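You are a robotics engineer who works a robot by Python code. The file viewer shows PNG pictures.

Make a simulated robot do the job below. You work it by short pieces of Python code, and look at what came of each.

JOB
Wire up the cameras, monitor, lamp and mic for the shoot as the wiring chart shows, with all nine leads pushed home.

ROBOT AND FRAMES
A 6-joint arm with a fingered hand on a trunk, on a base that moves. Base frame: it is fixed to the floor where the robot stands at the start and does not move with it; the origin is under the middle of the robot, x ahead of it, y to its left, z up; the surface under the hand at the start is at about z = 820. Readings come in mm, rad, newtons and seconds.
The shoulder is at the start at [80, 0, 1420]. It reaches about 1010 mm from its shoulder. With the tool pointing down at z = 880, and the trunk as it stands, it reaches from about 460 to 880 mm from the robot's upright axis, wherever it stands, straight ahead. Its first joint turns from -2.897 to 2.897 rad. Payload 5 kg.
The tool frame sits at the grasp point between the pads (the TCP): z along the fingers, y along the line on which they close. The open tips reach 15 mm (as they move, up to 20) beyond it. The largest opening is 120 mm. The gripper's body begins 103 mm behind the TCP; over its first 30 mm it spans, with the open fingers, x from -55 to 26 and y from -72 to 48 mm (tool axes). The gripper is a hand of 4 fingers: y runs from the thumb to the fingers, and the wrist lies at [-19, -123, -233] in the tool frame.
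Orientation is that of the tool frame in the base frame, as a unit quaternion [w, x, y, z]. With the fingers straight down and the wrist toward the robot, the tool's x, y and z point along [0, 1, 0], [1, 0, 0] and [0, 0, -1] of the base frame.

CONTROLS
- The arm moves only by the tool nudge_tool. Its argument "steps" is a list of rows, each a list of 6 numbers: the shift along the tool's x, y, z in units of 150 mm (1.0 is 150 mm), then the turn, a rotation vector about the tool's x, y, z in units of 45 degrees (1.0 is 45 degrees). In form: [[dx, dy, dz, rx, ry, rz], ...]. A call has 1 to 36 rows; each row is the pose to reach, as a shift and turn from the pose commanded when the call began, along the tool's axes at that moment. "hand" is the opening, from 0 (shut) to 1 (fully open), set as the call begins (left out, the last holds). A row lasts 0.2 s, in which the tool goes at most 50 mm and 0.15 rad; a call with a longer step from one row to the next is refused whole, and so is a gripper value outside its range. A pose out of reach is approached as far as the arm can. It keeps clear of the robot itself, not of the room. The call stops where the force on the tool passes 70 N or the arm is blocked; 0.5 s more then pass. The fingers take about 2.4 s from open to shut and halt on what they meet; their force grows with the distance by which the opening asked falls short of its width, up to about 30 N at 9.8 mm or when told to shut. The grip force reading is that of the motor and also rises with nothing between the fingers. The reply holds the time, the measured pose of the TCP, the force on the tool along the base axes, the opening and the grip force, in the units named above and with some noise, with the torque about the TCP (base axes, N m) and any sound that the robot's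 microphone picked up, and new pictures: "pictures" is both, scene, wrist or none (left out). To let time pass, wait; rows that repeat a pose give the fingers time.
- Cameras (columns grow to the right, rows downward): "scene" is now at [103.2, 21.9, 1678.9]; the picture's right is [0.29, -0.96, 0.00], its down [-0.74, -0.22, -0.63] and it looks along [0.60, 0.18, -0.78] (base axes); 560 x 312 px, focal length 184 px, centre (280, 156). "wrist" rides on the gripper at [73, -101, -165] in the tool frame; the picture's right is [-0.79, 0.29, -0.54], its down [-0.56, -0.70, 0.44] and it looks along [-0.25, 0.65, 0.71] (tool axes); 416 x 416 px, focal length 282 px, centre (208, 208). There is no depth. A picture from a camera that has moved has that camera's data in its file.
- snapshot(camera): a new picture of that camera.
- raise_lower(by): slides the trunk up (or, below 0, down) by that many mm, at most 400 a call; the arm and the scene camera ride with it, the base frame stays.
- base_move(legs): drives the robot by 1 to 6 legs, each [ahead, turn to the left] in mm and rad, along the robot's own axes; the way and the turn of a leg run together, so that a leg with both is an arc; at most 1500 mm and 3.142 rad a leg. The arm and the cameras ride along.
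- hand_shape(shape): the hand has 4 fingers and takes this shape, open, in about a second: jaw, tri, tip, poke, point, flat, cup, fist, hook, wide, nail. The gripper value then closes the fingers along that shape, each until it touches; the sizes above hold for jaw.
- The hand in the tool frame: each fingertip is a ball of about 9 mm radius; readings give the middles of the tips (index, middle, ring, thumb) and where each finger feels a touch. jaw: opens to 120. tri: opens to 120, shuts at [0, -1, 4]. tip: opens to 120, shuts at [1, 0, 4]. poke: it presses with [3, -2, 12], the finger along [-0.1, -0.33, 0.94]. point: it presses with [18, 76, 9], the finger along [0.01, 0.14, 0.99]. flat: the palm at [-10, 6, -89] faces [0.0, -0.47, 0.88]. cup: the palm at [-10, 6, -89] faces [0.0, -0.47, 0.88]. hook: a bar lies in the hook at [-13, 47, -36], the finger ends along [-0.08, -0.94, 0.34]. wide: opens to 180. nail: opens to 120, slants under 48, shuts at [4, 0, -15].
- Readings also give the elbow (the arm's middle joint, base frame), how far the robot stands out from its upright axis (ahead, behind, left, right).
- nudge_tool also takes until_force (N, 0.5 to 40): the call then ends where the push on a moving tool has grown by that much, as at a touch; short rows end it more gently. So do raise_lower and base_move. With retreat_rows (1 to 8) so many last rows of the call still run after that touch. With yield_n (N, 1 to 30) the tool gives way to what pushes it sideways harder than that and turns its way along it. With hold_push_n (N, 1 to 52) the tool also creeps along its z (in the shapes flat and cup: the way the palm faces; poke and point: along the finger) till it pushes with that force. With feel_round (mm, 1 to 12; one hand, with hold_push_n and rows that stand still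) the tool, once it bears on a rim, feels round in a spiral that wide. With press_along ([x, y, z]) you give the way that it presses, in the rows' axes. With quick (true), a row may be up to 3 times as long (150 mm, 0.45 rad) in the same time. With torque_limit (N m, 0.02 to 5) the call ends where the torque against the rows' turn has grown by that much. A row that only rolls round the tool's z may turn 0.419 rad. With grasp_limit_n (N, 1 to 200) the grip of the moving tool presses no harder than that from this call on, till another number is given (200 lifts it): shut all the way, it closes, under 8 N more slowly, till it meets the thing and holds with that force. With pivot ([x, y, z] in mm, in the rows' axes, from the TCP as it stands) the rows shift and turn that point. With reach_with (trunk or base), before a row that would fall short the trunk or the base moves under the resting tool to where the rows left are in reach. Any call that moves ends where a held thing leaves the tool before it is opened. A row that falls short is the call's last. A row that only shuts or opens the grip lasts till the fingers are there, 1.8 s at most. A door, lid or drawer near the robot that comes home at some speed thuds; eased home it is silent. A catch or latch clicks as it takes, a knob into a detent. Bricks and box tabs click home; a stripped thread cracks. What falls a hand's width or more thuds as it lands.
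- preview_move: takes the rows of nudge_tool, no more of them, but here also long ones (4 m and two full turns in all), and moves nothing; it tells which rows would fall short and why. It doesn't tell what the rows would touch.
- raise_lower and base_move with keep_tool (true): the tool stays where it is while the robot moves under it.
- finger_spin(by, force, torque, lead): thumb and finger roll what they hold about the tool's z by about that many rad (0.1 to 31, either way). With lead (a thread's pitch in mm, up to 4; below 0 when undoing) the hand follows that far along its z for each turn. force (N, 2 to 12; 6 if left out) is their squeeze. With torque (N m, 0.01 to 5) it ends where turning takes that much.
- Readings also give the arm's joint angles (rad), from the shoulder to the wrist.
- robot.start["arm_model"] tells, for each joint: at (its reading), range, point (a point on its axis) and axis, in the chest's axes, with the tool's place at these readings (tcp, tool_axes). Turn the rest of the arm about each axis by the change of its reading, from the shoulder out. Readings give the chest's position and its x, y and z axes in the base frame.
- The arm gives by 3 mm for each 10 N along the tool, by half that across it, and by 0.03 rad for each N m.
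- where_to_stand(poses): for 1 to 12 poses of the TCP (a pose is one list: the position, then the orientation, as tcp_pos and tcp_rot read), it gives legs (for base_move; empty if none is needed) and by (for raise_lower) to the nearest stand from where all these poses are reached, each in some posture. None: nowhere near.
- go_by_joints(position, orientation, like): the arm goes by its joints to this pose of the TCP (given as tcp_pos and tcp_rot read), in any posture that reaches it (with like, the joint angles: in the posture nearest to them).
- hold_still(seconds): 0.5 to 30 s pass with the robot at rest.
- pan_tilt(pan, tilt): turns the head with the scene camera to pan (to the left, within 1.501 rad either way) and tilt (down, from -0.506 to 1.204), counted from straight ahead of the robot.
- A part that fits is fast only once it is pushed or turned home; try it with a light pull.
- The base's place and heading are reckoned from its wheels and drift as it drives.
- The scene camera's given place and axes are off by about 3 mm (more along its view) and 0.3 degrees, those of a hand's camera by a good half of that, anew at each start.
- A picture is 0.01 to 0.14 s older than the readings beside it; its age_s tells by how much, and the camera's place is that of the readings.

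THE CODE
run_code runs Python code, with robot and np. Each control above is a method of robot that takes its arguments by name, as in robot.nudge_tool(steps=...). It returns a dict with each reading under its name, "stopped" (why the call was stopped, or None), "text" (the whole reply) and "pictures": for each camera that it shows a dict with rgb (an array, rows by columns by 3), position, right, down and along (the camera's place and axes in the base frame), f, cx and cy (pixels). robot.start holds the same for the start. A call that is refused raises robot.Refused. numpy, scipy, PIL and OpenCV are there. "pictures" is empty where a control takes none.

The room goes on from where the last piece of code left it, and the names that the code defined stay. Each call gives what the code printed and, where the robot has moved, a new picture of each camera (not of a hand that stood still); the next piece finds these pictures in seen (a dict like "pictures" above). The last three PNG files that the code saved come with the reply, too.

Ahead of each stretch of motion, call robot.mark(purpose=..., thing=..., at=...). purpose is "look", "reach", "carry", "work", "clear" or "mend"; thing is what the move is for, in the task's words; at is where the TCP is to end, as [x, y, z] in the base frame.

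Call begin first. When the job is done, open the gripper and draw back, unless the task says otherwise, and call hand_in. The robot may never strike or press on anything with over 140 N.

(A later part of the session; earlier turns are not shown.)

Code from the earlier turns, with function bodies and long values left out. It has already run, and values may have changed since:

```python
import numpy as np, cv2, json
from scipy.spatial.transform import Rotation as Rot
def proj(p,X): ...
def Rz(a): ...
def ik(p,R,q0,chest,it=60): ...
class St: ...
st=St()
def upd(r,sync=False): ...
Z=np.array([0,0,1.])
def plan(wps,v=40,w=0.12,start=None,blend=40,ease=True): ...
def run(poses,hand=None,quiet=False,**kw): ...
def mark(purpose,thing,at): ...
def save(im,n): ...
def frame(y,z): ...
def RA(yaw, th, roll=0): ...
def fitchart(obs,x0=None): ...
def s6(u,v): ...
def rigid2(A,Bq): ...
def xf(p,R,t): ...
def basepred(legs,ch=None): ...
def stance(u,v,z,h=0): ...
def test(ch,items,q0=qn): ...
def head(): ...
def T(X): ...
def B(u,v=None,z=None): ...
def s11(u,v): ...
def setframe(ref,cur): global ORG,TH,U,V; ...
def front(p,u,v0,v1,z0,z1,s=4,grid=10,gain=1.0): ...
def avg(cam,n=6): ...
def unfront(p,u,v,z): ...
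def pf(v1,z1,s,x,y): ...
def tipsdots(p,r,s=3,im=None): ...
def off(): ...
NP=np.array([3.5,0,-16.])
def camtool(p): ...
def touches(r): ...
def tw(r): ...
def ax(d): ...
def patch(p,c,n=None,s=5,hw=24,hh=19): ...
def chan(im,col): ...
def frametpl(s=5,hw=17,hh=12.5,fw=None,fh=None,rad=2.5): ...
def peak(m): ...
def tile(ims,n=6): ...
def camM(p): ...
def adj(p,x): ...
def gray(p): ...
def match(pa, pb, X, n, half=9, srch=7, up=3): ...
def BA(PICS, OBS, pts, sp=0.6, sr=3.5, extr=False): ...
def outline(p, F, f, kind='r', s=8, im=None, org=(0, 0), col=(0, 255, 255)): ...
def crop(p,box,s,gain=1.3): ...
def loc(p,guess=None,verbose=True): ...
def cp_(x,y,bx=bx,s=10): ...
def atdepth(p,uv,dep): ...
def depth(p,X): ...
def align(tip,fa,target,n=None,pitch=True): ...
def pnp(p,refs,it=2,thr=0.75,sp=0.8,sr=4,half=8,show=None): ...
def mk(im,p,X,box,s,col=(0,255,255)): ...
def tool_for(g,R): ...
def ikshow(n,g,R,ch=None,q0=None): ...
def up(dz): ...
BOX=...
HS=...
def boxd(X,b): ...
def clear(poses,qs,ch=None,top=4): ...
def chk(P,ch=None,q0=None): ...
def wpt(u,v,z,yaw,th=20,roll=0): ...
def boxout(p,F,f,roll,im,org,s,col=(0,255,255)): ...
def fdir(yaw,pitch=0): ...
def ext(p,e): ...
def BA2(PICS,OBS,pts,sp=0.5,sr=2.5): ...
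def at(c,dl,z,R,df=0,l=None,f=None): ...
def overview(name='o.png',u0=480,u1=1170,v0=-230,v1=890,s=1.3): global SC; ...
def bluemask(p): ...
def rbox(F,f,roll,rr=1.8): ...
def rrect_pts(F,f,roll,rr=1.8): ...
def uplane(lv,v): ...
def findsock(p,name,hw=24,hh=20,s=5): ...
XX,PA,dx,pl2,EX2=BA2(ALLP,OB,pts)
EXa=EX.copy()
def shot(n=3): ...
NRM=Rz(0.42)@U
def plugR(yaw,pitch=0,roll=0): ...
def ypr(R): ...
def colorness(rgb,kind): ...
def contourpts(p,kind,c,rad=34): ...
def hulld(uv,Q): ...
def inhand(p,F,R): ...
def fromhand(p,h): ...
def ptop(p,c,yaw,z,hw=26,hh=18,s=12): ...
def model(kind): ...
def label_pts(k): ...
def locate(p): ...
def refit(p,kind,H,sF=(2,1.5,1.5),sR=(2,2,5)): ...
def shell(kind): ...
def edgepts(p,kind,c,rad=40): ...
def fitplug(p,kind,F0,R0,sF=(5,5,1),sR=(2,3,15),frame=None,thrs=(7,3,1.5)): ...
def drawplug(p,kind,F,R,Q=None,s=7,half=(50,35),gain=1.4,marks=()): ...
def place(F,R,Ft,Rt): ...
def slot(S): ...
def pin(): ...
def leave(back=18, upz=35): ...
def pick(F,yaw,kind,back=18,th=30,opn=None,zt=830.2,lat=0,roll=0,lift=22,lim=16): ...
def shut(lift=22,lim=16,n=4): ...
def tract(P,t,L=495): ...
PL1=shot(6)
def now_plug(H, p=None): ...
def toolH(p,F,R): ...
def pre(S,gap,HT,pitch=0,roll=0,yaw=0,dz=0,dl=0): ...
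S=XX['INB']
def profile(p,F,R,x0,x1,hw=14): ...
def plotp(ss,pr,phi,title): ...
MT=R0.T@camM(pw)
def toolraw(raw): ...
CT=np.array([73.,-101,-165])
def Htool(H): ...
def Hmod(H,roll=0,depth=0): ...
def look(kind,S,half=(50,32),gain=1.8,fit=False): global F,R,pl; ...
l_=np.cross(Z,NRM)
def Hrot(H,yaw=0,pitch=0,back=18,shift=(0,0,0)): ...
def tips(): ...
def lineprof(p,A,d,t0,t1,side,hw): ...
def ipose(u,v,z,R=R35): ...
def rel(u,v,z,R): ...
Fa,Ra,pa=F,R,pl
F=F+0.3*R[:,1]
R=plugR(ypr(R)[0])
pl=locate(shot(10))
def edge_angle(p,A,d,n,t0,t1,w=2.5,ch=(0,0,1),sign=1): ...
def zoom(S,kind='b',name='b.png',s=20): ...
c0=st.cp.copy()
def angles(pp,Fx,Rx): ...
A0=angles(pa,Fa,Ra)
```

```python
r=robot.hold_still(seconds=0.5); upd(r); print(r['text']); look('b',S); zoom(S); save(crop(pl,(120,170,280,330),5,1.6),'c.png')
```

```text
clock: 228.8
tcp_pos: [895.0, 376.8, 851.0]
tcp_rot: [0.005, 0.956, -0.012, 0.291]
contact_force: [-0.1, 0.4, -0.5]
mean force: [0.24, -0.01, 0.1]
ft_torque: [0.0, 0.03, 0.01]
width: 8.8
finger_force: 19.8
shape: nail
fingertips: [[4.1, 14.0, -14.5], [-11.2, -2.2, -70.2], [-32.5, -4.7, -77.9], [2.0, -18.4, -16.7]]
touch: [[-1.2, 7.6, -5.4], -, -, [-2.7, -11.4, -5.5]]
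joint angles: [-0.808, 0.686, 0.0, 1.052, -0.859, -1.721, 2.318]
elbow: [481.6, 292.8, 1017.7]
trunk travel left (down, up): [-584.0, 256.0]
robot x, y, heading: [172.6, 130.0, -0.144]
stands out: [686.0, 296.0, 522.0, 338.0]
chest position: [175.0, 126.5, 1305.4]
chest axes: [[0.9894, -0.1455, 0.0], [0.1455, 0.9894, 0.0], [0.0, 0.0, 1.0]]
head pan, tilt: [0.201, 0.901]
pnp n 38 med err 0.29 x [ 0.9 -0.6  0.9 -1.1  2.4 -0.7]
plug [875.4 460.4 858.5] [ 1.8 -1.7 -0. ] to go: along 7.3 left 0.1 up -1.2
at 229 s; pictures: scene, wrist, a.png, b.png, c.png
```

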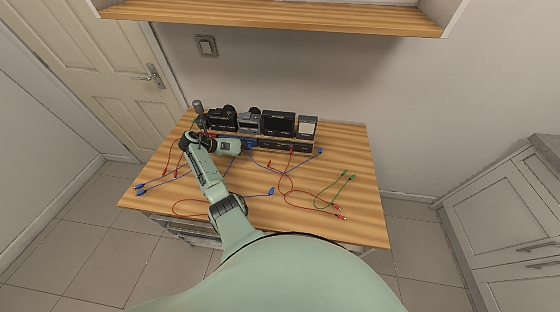

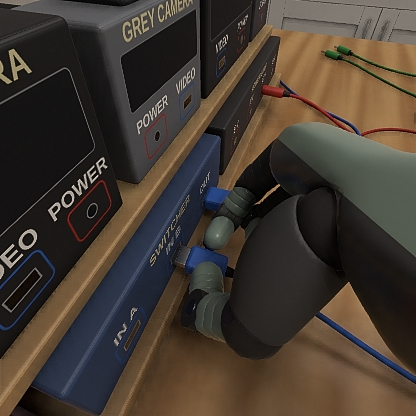

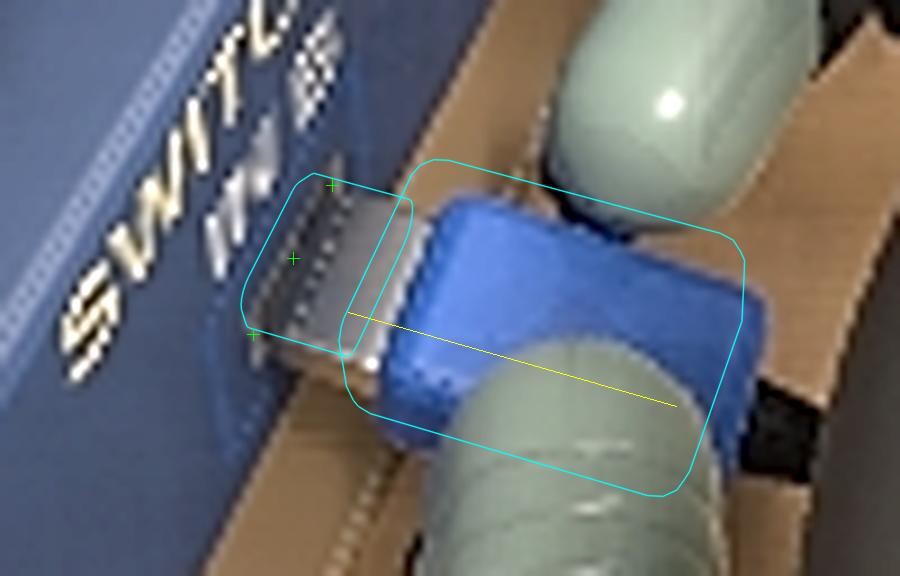

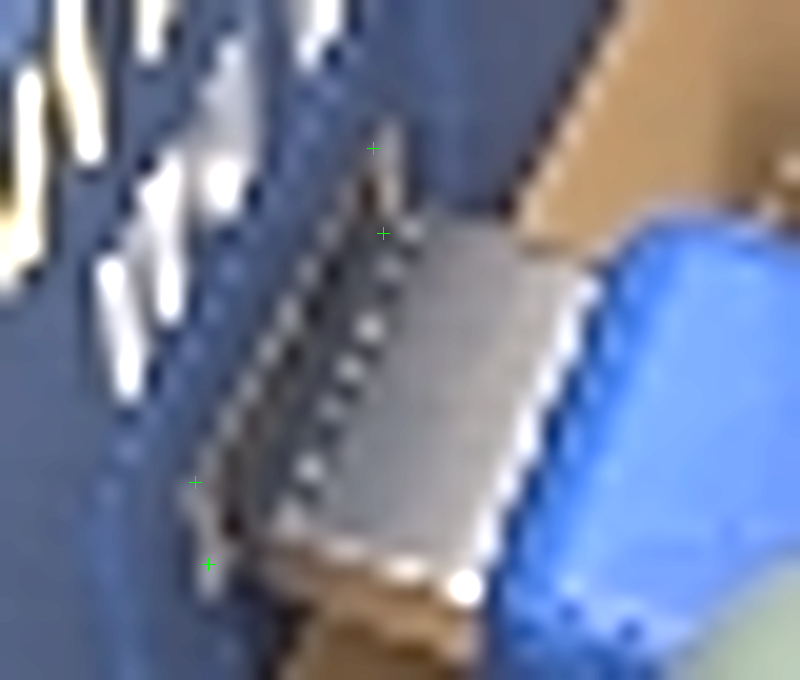

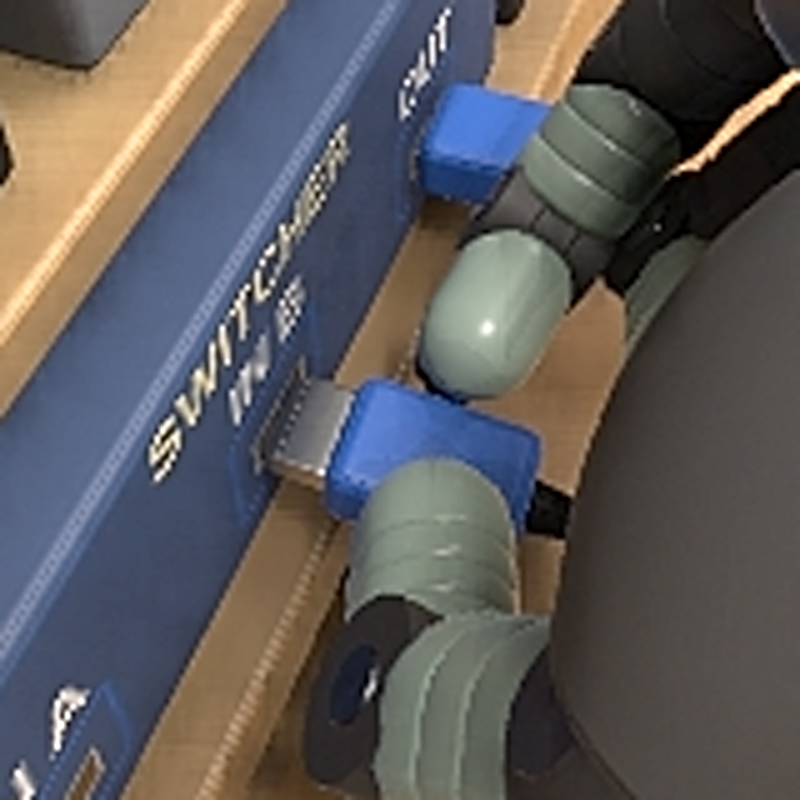

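```python
upd(st.r,True)
def about(Xp,dR,shift=np.zeros(3),base=None):
    p_,R_=base or (st.cp,st.cR); return (Xp+dR@(p_-(st.cp-st.p)-Xp)+(st.cp-st.p)+shift, dR@R_)
def Rpitch(a): return Rot.from_rotvec(-l_*np.radians(a)).as_matrix()
t0=about(S-1.5*NRM,Rz(-3.5)@Rpitch(-4),-1.0*l_)
r=run([t0]+[(t0[0]+d*NRM,t0[1]) for d in (0,1,2,3,4,5,6)],hand=0,until_force=2)
look('b',S); zoom(S)
```

```text
STOPPED stopped in row 6: the force on the tool changed by as much as was asked; the commanded pose now lies on the row's line, as far along as the tool got
clock: 230.5 | tcp_pos: [895.6, 375.9, 852.4] | contact_force: [-0.2, 0.3, -0.3] | ft_torque: [0.0, -0.01, 0.04] | width: 8.8 | finger_force: 19.6 | touch: [[-1.0, 8.0, -5.5], -, -, [-2.9, -11.8, -6.1]] | joint angles: [-0.794, 0.757, 0.0, 0.951, -0.813, -1.772, 2.34] | joints allow a turn about the tool's z of: [0.698, -5.061] | stopped in row 6: the force on the tool changed by as much as was asked; the commanded pose now lies on the row's line, as far along as the tool got
pnp n 31 med err 0.41 x [ 0.4 -0.5  1.3 -1.5  1.8  1.1]
plug [877.3 459.2 858.6] [-1.6 -5.5  0.2] to go: along 5.4 left 1.4 up -1.4
at 230 s; pictures: scene, wrist, a.png, b.png
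```

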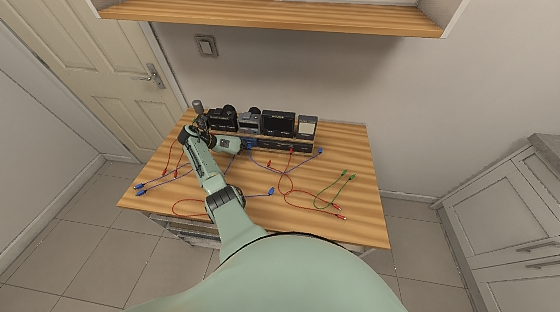

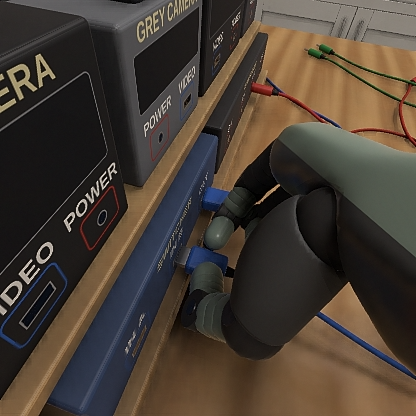

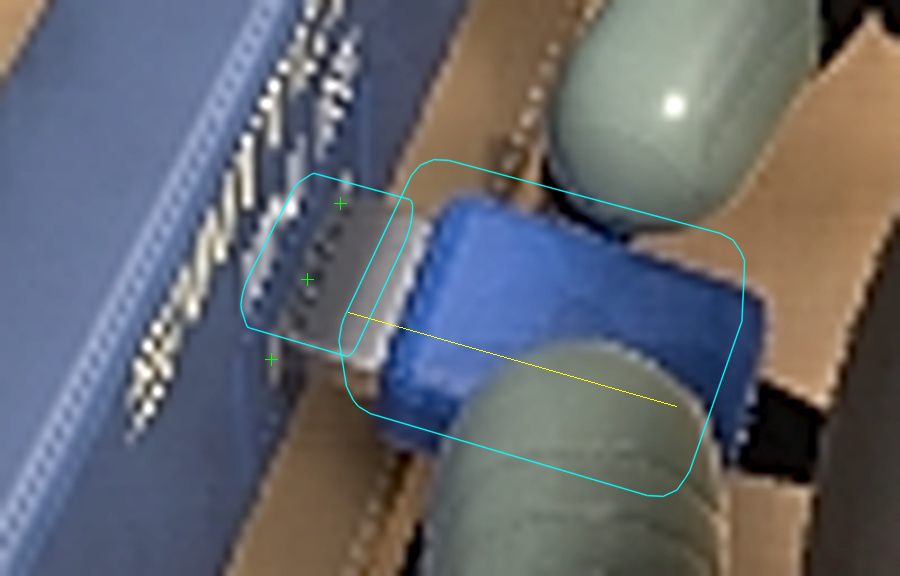

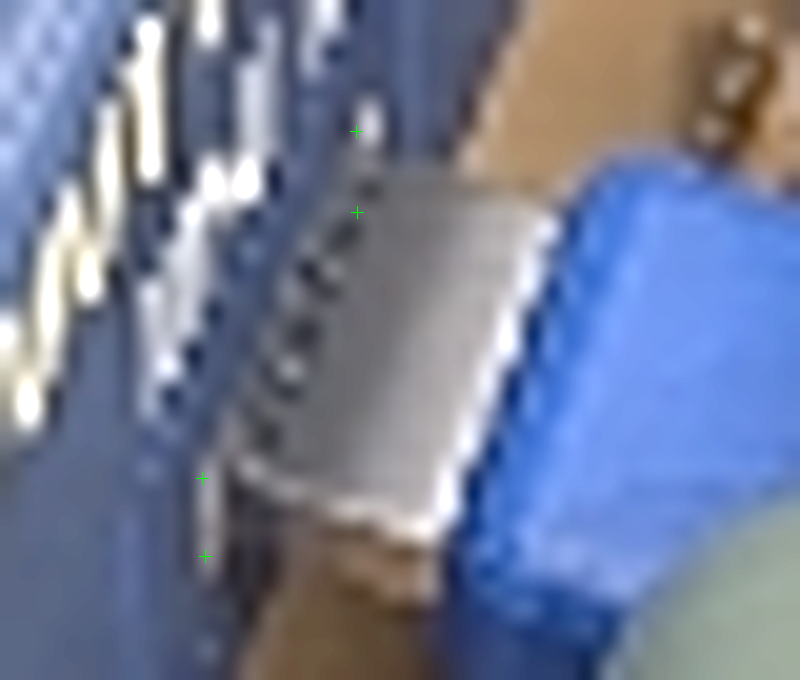

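```python
t0=about(S+1*NRM,Rpitch(-4))
r=run([t0]+[(t0[0]+d*NRM+0.25*d*Z,t0[1]) for d in (1,2,3,4,5,6)],hand=0,until_force=5)
look('b',S); zoom(S)
```

```text
STOPPED stopped in row 6: the force on the tool changed by as much as was asked; the commanded pose now lies on the row's line, as far along as the tool got
clock: 232.2 | tcp_pos: [896.6, 376.1, 853.9] | contact_force: [-1.6, 1.0, 0.3] | ft_torque: [0.0, -0.03, 0.03] | width: 8.8 | finger_force: 20.0 | touch: [[-1.2, 7.3, -5.5], -, -, [-2.4, -10.9, -6.0]] | joint angles: [-0.78, 0.803, 0.0, 0.895, -0.773, -1.794, 2.304] | joints allow a turn about the tool's z of: [0.698, -5.061] | stopped in row 6: the force on the tool changed by as much as was asked; the commanded pose now lies on the row's line, as far along as the tool got
pnp n 23 med err 0.32 x [-0.  -0.6  0.9  0.   1.9  0.7]
plug [878.9 459.4 858.7] [-1.6 -9.6 -0. ] to go: along 3.8 left 1.1 up -1.4
at 232 s; pictures: scene, wrist, a.png, b.png
```

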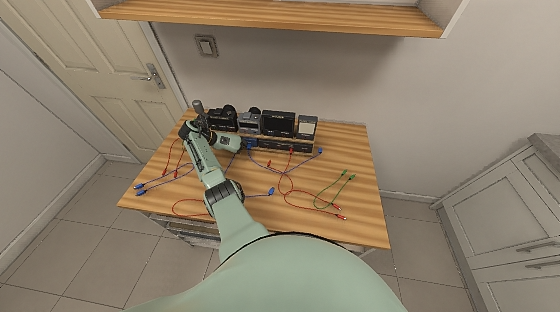

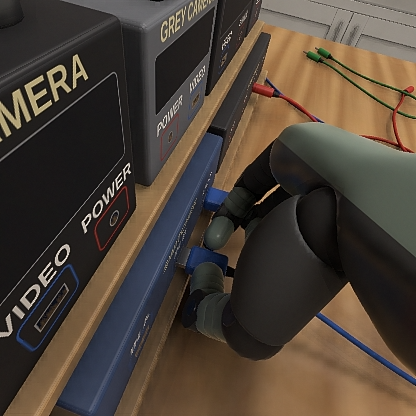

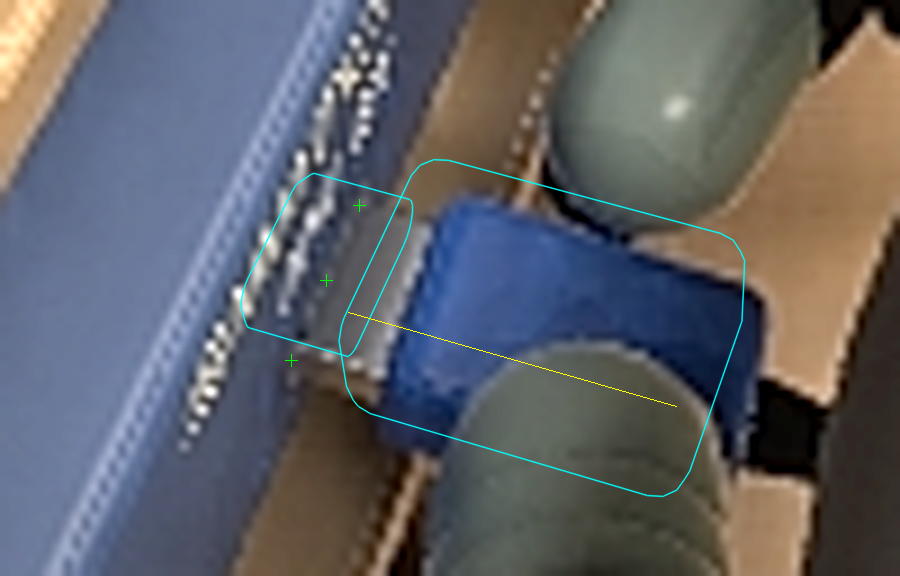

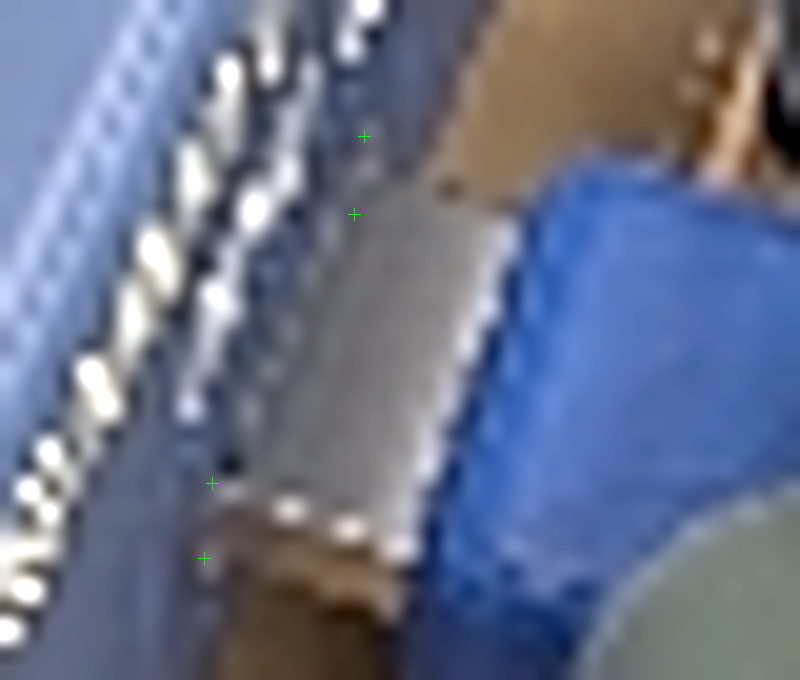

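```python
r=run([(st.cp,st.cR)]*8,hand=0,grasp_limit_n=25,hold_push_n=18,press_along=ax(NRM))
look('b',S); zoom(S)
```

```text
clock: 234.3 | tcp_pos: [908.1, 375.9, 854.3] | contact_force: [-3.4, -0.4, 0.9] | mean force: [-8.68, -1.23, 0.85] | ft_torque: [0.0, -0.03, 0.02] | width: 9.2 | finger_force: 25.2 | touch: [[-0.6, 8.1, -6.2], -, -, [-3.1, -10.7, -6.6]] | joint angles: [-0.768, 0.84, 0.0, 0.826, -0.77, -1.765, 2.318] | joints allow a turn about the tool's z of: [0.698, -4.887]
pnp n 15 med err 0.13 x [ 0.8 -0.9  0.2 -0.3 -2.6  0.5]
plug [890.9 459.9 859.8] [-1.5 -9.3  0. ] to go: along -8.2 left 0.8 up -2.5
at 234 s; pictures: scene, wrist, a.png, b.png
```

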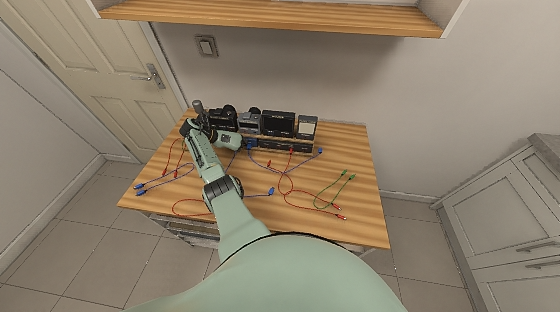

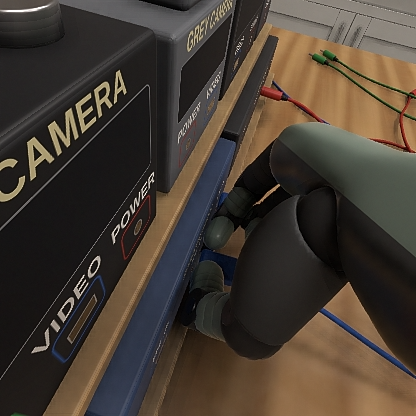

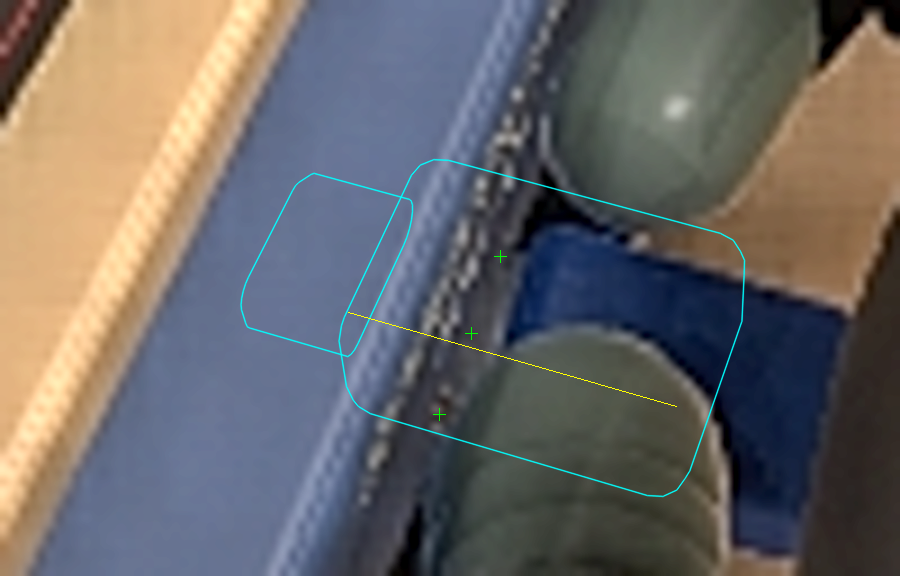

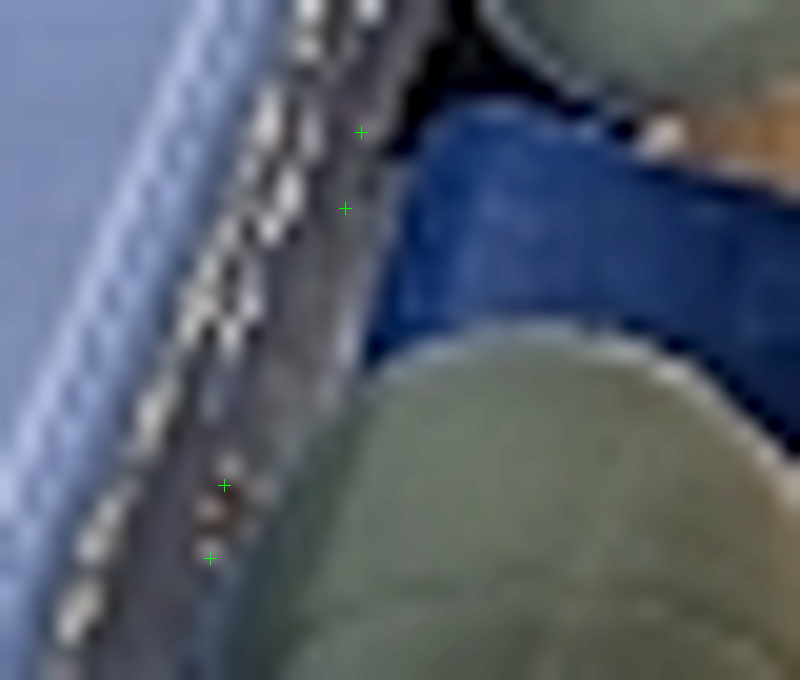

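```python
print(pin())
g=S-23*NRM+6.5*Z; Rn=RA(0.4,33)
r=run([(st.cp,st.cR),(st.cp-5*NRM,st.cR),(tool_for(g+3*Z,Rn),Rn),(tool_for(g,Rn),Rn)],hand=0.17,quiet=True); print(pin())
r=run([(st.cp,st.cR)]*2,hand=0,grasp_limit_n=200); print(tw(r))
r=run([(st.cp,st.cR)]*6,hand=0,hold_push_n=22,press_along=ax(NRM))
look('b',S); zoom(S)
```

```text
[874.2 460.2 870.2]
[862.1 460.2 862.7]
clock: 238.4 | tcp_pos: [898.0, 376.6, 848.6] | contact_force: [-0.5, -1.2, 0.7] | mean force: [-0.6, -0.14, 0.07] | ft_torque: [-0.01, -0.01, -0.04] | width: 12.4 | finger_force: 29.3 | touch: [[0.2, 8.9, -9.0], -, -, [0.0, -9.1, -11.1]] | joint angles: [-0.805, 0.745, 0.0, 0.942, -0.843, -1.74, 2.384] | joints allow a turn about the tool's z of: [0.698, -5.236]
[[863.3, 451.1, 856.3], None, None, [861.9, 469.1, 857.9]]
clock: 240.1 | tcp_pos: [904.9, 376.8, 847.5] | contact_force: [-18.1, 0.0, 3.4] | mean force: [-13.43, -0.41, 1.0] | ft_torque: [0.0, -0.14, -0.07] | width: 13.7 | finger_force: 29.7 | touch: [[-0.1, 10.4, -9.2], -, -, [-3.3, -9.0, -11.3]] | joint angles: [-0.796, 0.771, 0.0, 0.888, -0.84, -1.719, 2.405] | joints allow a turn about the tool's z of: [0.698, -5.236] | heard: snap
pnp n 30 med err 0.33 x [ 0.1 -1.7  0.9 -2.1  3.4 -0.5]
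plug [885.3 460.3 854.8] [-2.  -2.8 -0.1] to go: along -2.6 left 0.3 up 2.4
at 240 s; pictures: scene, wrist, a.png, b.png
```

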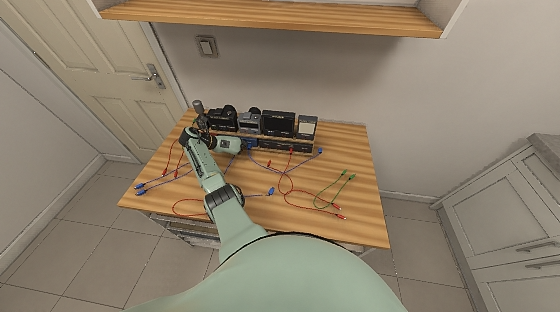

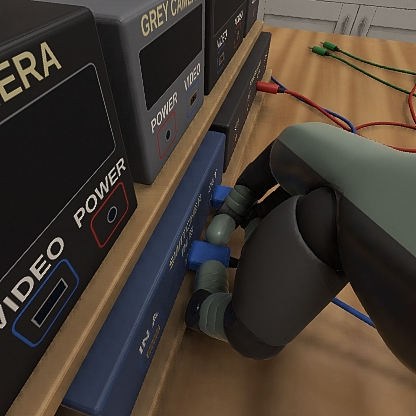

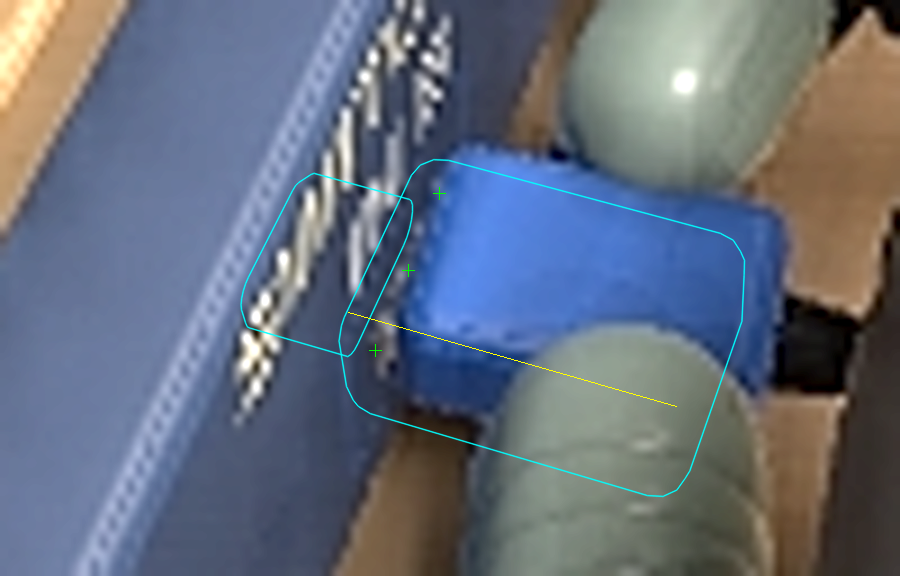

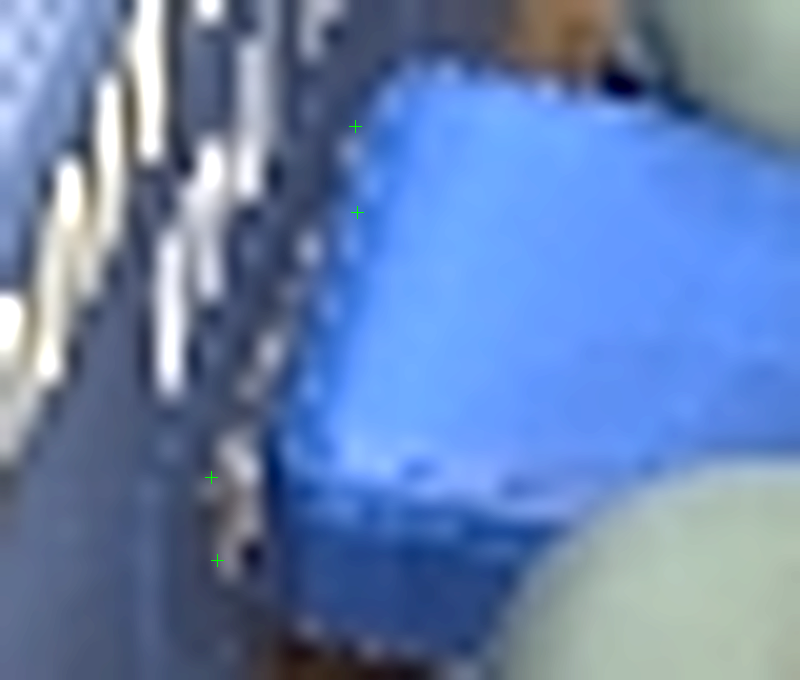

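```python
def segd(c,poly):
    best=1e9
    for a,b in zip(poly[:-1],poly[1:]):
        t=np.clip((c-a)@(b-a)/((b-a)@(b-a)),0,1); best=min(best,np.linalg.norm(c-a-t*(b-a)))
    return best
HS2=HS+[('thmid',(2,-50,-55),17),('prox',(6,50,-63),12)]
def handclear(pose,polys,top=4):
    p_,R_=pose; out=[]
    for n,c,r_ in HS2:
        c=T(p_+R_@np.array(c,float))
        for k,(poly,rr) in polys.items(): out.append((round(segd(c,np.array(poly,float))-r_-rr),n,k))
        for k,b in BOX.items(): out.append((round(boxd(c,b)-r_),n,k))
    return sorted(out)[:top]
lampc={'lplug':([(910,124,924),(882,124,924)],6),'lcord':([(882,124,924),(868,124,924),(845,128,921),(820,138,910),(790,160,880),(765,195,840)],2.5),'12V':([(885,184,857),(857,184,857),(830,186,852),(790,195,835)],5)}
M=stance(175,390,1400)
for th in (15,25,35):
    for ro in (0,30,45,60):
        Rr=RA(0.4,th,ro); g=XX['15V']-14*NRM+Rot.from_rotvec(NRM*np.radians(ro)).apply(4.7*Z); po=(tool_for(g,Rr),Rr)
        q,e,a=ik(po[0],Rr,np.array([0.1,0.5,0,1.2,-0.7,-1.4,2.0]),M)
        print(th,ro,handclear(po,lampc),round(e,1),np.round(q,1).tolist())
c=proj(PL1,B(770,230,825)); save(crop(PL1,(310,85,416,140),10,1.2),'a.png'); save(crop(pl,(250,60,416,170),7,1.5),'b.png')
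```

```text
15 0 [(-12, 'palm2', 'lcord'), (-10, 'cam', 'mon'), (2, 'thk', 'low'), (3, 'dip', 'low')] 0.0 [0.3, 0.5, 0.0, 1.3, -0.6, -1.3, 1.4]
15 30 [(-5, 'thumbb', 'lcord'), (-3, 'thmid', 'lcord'), (1, 'dip', 'board'), (2, 'thk', 'low')] 0.0 [0.5, 0.6, 0.0, 1.1, -0.0, -1.5, 1.2]
15 45 [(-19, 'thmid', 'lcord'), (-7, 'dip', 'board'), (-1, 'thmid', 'lplug'), (1, 'cam', 'lamp')] 0.0 [0.6, 0.7, 0.0, 0.9, 0.2, -1.5, 1.2]
15 60 [(-7, 'dip', 'board'), (-3, 'thmid', 'lcord'), (-2, 'pip', 'table'), (-1, 'pip', 'board')] 0.0 [0.6, 0.9, 0.0, 0.5, 0.4, -1.4, 1.1]
25 0 [(-10, 'palm2', 'lcord'), (4, 'dip', 'low'), (4, 'thk', 'low'), (7, 'thk', '12V')] 0.0 [0.3, 0.4, 0.0, 1.4, -0.5, -1.2, 1.5]
25 30 [(-7, 'thumbb', 'lcord'), (-2, 'thmid', 'lcord'), (1, 'dip', 'board'), (4, 'dip', 'low')] 0.0 [0.5, 0.5, 0.0, 1.3, 0.0, -1.4, 1.3]
25 45 [(-18, 'thmid', 'lcord'), (-6, 'dip', 'board'), (1, 'thumbb', 'lcord'), (4, 'dip', 'low')] 0.0 [0.6, 0.6, 0.0, 1.1, 0.3, -1.4, 1.3]
25 60 [(-6, 'dip', 'board'), (-5, 'ringp', 'table'), (-4, 'thmid', 'lcord'), (-3, 'pip', 'table')] 0.0 [0.6, 0.7, 0.0, 0.8, 0.5, -1.5, 1.2]
35 0 [(-9, 'palm2', 'lcord'), (5, 'thk', 'low'), (6, 'dip', 'low'), (6, 'thk', '12V')] 0.0 [0.3, 0.3, 0.0, 1.4, -0.5, -1.0, 1.6]
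35 30 [(-8, 'thumbb', 'lcord'), (-2, 'thmid', 'lcord'), (1, 'dip', 'board'), (5, 'thk', 'low')] 0.0 [0.5, 0.4, 0.0, 1.4, 0.0, -1.2, 1.4]
35 45 [(-16, 'thmid', 'lcord'), (-4, 'dip', 'board'), (-1, 'ringp', 'table'), (-1, 'thumbb', 'lcord')] 0.0 [0.6, 0.5, 0.0, 1.2, 0.3, -1.3, 1.4]
35 60 [(-10, 'ringp', 'table'), (-6, 'thmid', 'lcord'), (-5, 'pip', 'table'), (-4, 'dip', 'board')] 0.0 [0.6, 0.6, 0.0, 1.0, 0.5, -1.4, 1.4]
at 240 s; pictures: a.png, b.png
```

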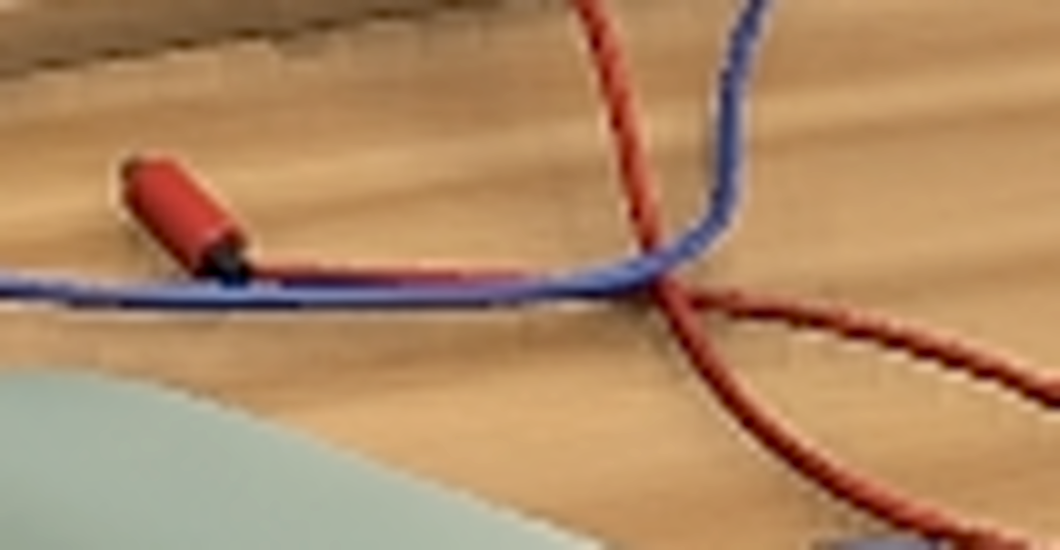

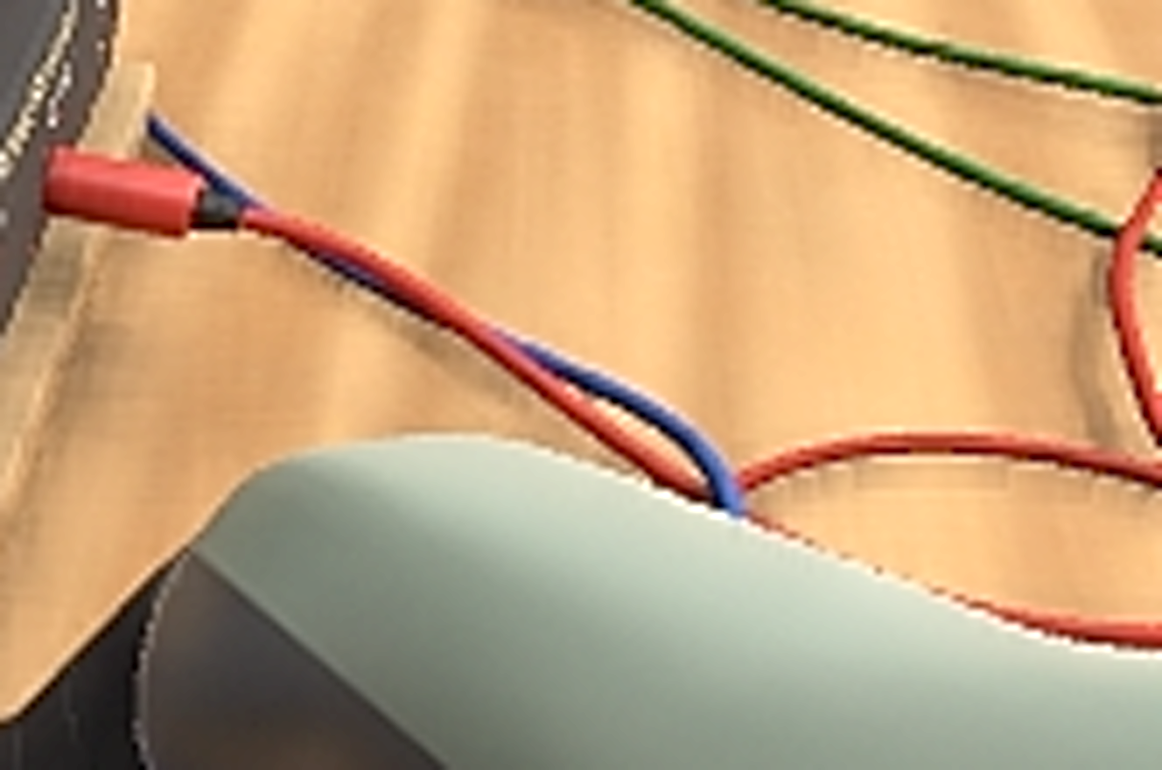

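```python
def release(opn=0.24,thing='plug',back=2.5):
    mark('clear',thing,st.p-back*NRM)
    return run([(st.cp,st.cR),(st.cp-back*NRM,st.cR)],hand=opn,quiet=True)
release(0.22,'second blue lead at SWITCHER IN B')
w=[leave(22,40),wpt(810,380,915,-2,26),wpt(790,275,872,-3,20)]
P=plan(w,v=40,blend=25); chk(P)
mark('reach','12 V lead, free plug',P[-1][0])
r=run(P,hand=0.19)
pl=locate(shot(3)); save(crop(pl,(0,0,416,416),2,1.3),'b.png')
F,R,Q,e=fitplug(pl,'r',B(815,288,826),plugR(-3),sF=(8,8,0.05),sR=(0.1,0.5,15),thrs=(14,7,3,1.5)); print(T(F),ypr(R),e,len(Q))
save(drawplug(pl,'r',F,R,Q),'a.png')
```

```text
n 8 worst 4.8 qend [-0.58, 0.42, 0.0, 1.63, -0.81, -2.01, 1.89] maxstep 0.18
clear [('thk', 'low', 18, 0), ('dip', 'low', 19, 0), ('pip', 'low', 30, 0), ('thk', 'shelfb', 35, 0)]
clock: 244.9 | tcp_pos: [811.3, 198.6, 855.9] | contact_force: [0.3, -0.3, -0.2] | ft_torque: [0.01, 0.04, -0.03] | width: 22.4 | finger_force: 0.0 | joint angles: [-0.572, 0.422, 0.0, 1.616, -0.801, -2.002, 1.894] | joints allow a turn about the tool's z of: [0.0, -3.665]
pnp n 14 med err 0.18 x [ 0.3 -0.3  0.1  0.1  1.6  0.4]
[815.2 282.4 826. ] [-7.2 -0.1 -0. ] 0.602841071248359 62
at 245 s; pictures: scene, wrist, b.png, a.png
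```

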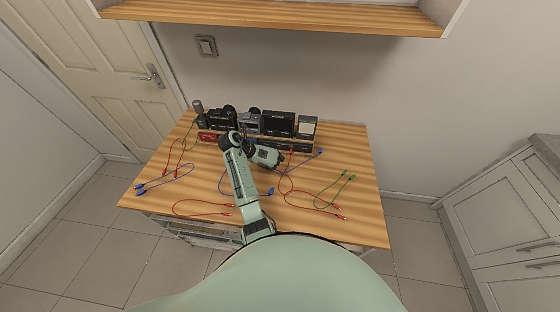

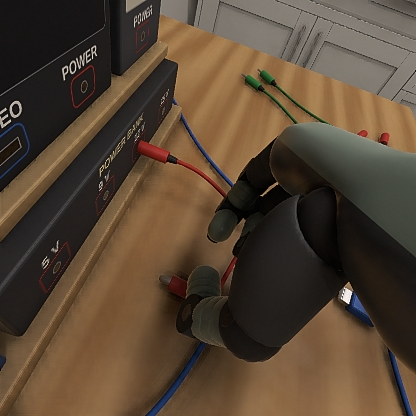

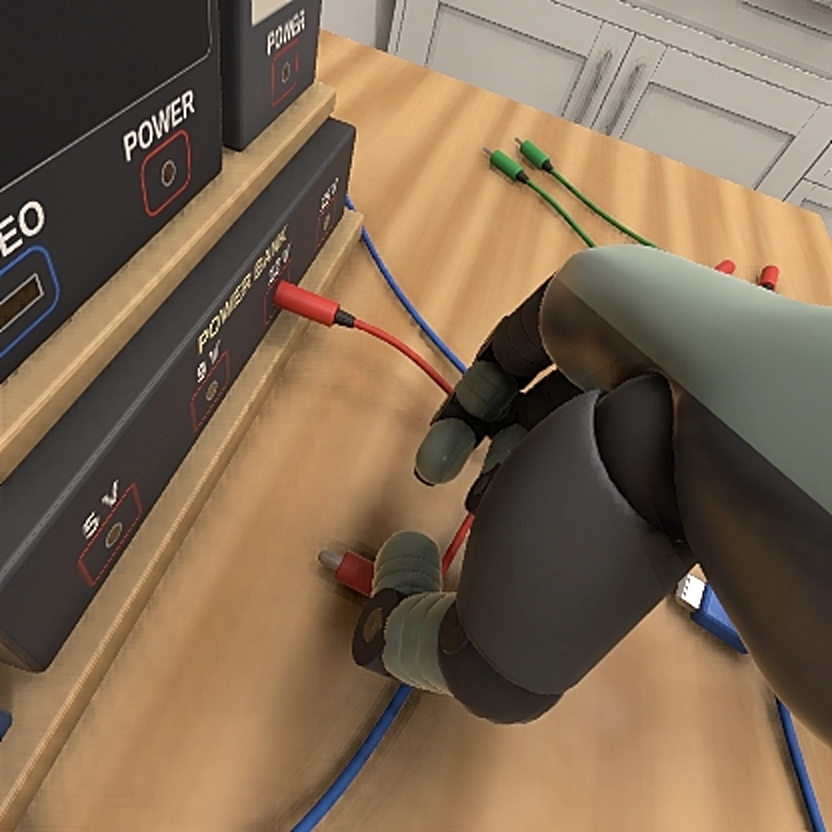

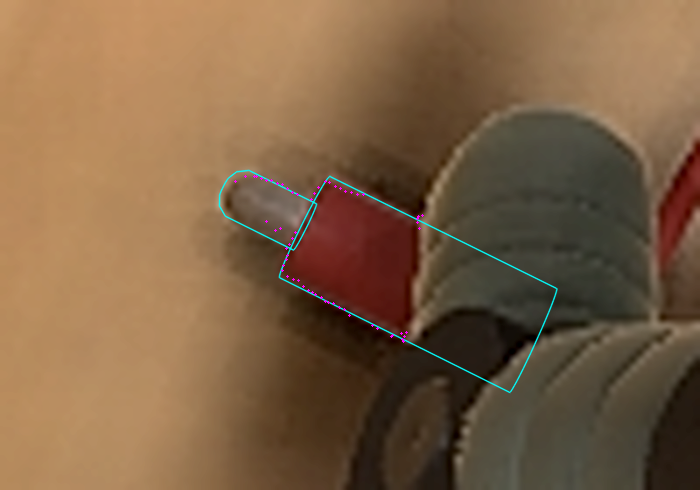

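```python
Fg,Rg=F,R
mark('reach','12 V lead, free plug',tool_for(F-17*fdir(-7)+5*Z,RA(-7,22)))
r=robot.raise_lower(by=90,keep_tool=True); upd(r,True)
pl=locate(shot(2)); F,R,Q,e=fitplug(pl,'r',Fg,Rg,sF=(3,3,0.05),sR=(0.1,0.5,8)); print(T(F),ypr(R),e)
def true_tool(pl):
    # tool pose as the located picture gives it
    M=camM(pl); raw=ext(ext(dict(position=CT.copy(),right=MT[:,0],down=MT[:,1],along=MT[:,2]),EXa),EX2)
    Rt=M@camM(raw).T; return pl['position']-Rt@raw['position'],Rt
tp,tR=true_tool(pl); print(tp-st.p); OFF=st.cp-(tp+st.p)/2
r=pick(F,-7,'r',back=17,th=22)
pl=locate(shot(3)); F,R,Q,e=fitplug(pl,'r',F,R,sF=(3,3,0.05),sR=(0.1,0.5,8)); print(T(F),ypr(R),e,len(Q), 'pinch rel',(R.T@(st.p+st.R@NP-F)).round(1))
save(drawplug(pl,'r',F,R,Q),'a.png')
```

```text
pnp n 14 med err 0.25 x [ 0.  -1.2  0.4  1.2  1.2  0.4]
[815.3 282.5 826. ] [-7.8 -0.2 -0. ] 0.6243556392862799
[-0.4 -0.8 -0.9]
down [798.5 284.4 830.6] [-0.1, -0.4, 1.8] [None, None, None, [798.6, 298.3, 820.1]]
pnp n 10 med err 0.17 x [ 0.3 -0.5 -0.3  0.8  2.2 -0.6]
[815.2 282.6 826. ] [-6.1 -0.2  0. ] 0.3496843809336692 90 pinch rel [-16.8   0.    4.5]
at 249 s; pictures: scene, wrist, a.png
```

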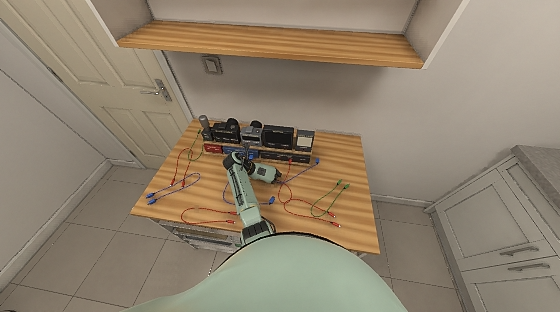

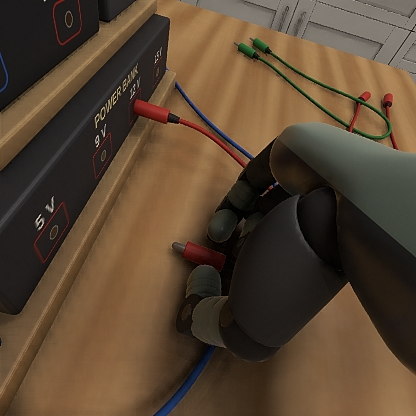

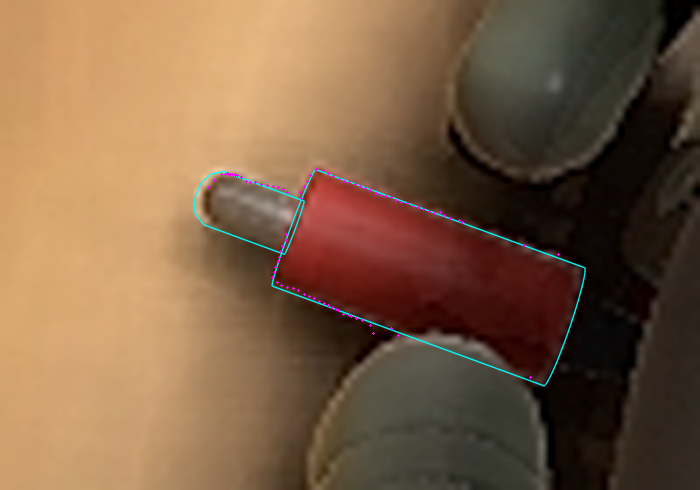

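```python
ZAX=826.7
F,R,Q,e=fitplug(pl,'r',B(*T(F)[:2],ZAX),R,sF=(3,3,0.05),sR=(0.1,0.5,8)); H0=inhand(pl,F,R); print('before',[x.round(2) for x in (Htool(H0)[0]-17*Htool(H0)[1][:,0],Htool(H0)[1][:,0])])
mark('carry','12 V lead to the lamp',st.p+22*Z)
r=shut(lift=26,lim=18); print(r['fingertips'])
def fit_in_hand(p,kind,H,ymid,back=17,sR=(0.1,3,2)):
    F,R=fromhand(p,H); d=F-p['position']; d/=np.linalg.norm(d); e2=np.cross(d,R[:,0]); e2/=np.linalg.norm(e2); Fr=np.array([np.cross(e2,d),e2,d]).T
    F,R,Q,e=fitplug(p,kind,F,R,sF=(3,3,0.05),sR=sR,frame=Fr,thrs=(9,5,3,1.5)); H=inhand(p,F,R)
    if ymid is not None:
        y=lambda H:(Htool(H)[0]-back*Htool(H)[1][:,0])[1]
        k=(y(Hmod(H,0,1))-y(H)); dd=(ymid-y(H))/k; print('depth by fingers',round(dd,1)); H=Hmod(H,0,dd)
    t=Htool(H); print('in tool',(t[0]-back*t[1][:,0]).round(1),t[1][:,0].round(2),'rms',round(e,2),len(Q))
    return H,Q
p=shot(4); ft=np.array(r['fingertips']); H,Q=fit_in_hand(p,'r',H0,None); print('finger mid',(ft[0]+ft[3])/2)
F,R=fromhand(p,H); print(ypr(R)); save(drawplug(p,'r',F,R,Q,s=9),'a.png')
```

```text
before [array([  3. ,  -0.9, -11.8]), array([ 0.9, -0. ,  0.4])]
clock: 250.8 | tcp_pos: [815.0, 208.3, 813.7] | contact_force: [0.1, -0.5, 2.8] | mean force: [0.03, 0.37, 2.49] | ft_torque: [0.06, 0.02, -0.05] | width: 5.9 | finger_force: 4.5 | touch: [[3.4, 3.5, -13.1], -, -, [1.4, -7.9, -11.5]] | joint angles: [-0.595, 0.403, 0.0, 1.244, -0.731, -1.765, 2.264] | joints allow a turn about the tool's z of: [0.873, -5.061]
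[[799.0, 281.3, 827.1], None, None, [799.2, 292.8, 824.9]]
clock: 252.1 | tcp_pos: [815.1, 206.6, 838.6] | contact_force: [-0.6, 0.1, -0.1] | ft_torque: [-0.01, 0.0, -0.02] | width: 4.4 | finger_force: 7.6 | touch: [[4.4, 3.3, -13.3], -, -, [3.6, -7.8, -13.2]] | joint angles: [-0.593, 0.401, 0.0, 1.319, -0.742, -1.817, 2.211] | joints allow a turn about the tool's z of: [0.873, -4.887]
[[800.1, 279.7, 852.6], None, None, [800.8, 290.8, 852.2]] [798.7 283.2 854.8]
[[5.1, 8.5, -15.1], [-10.9, -3.2, -68.5], [-32.2, -5.0, -76.6], [2.7, -14.4, -17.3]]
in tool [  3.4  -2.1 -12.8] [0.9 0.  0.5] rms 0.44 109
finger mid [  3.9  -3.  -16.2]
[-7.4 -5.6 -0.1]
at 252 s; pictures: scene, wrist, a.png
```

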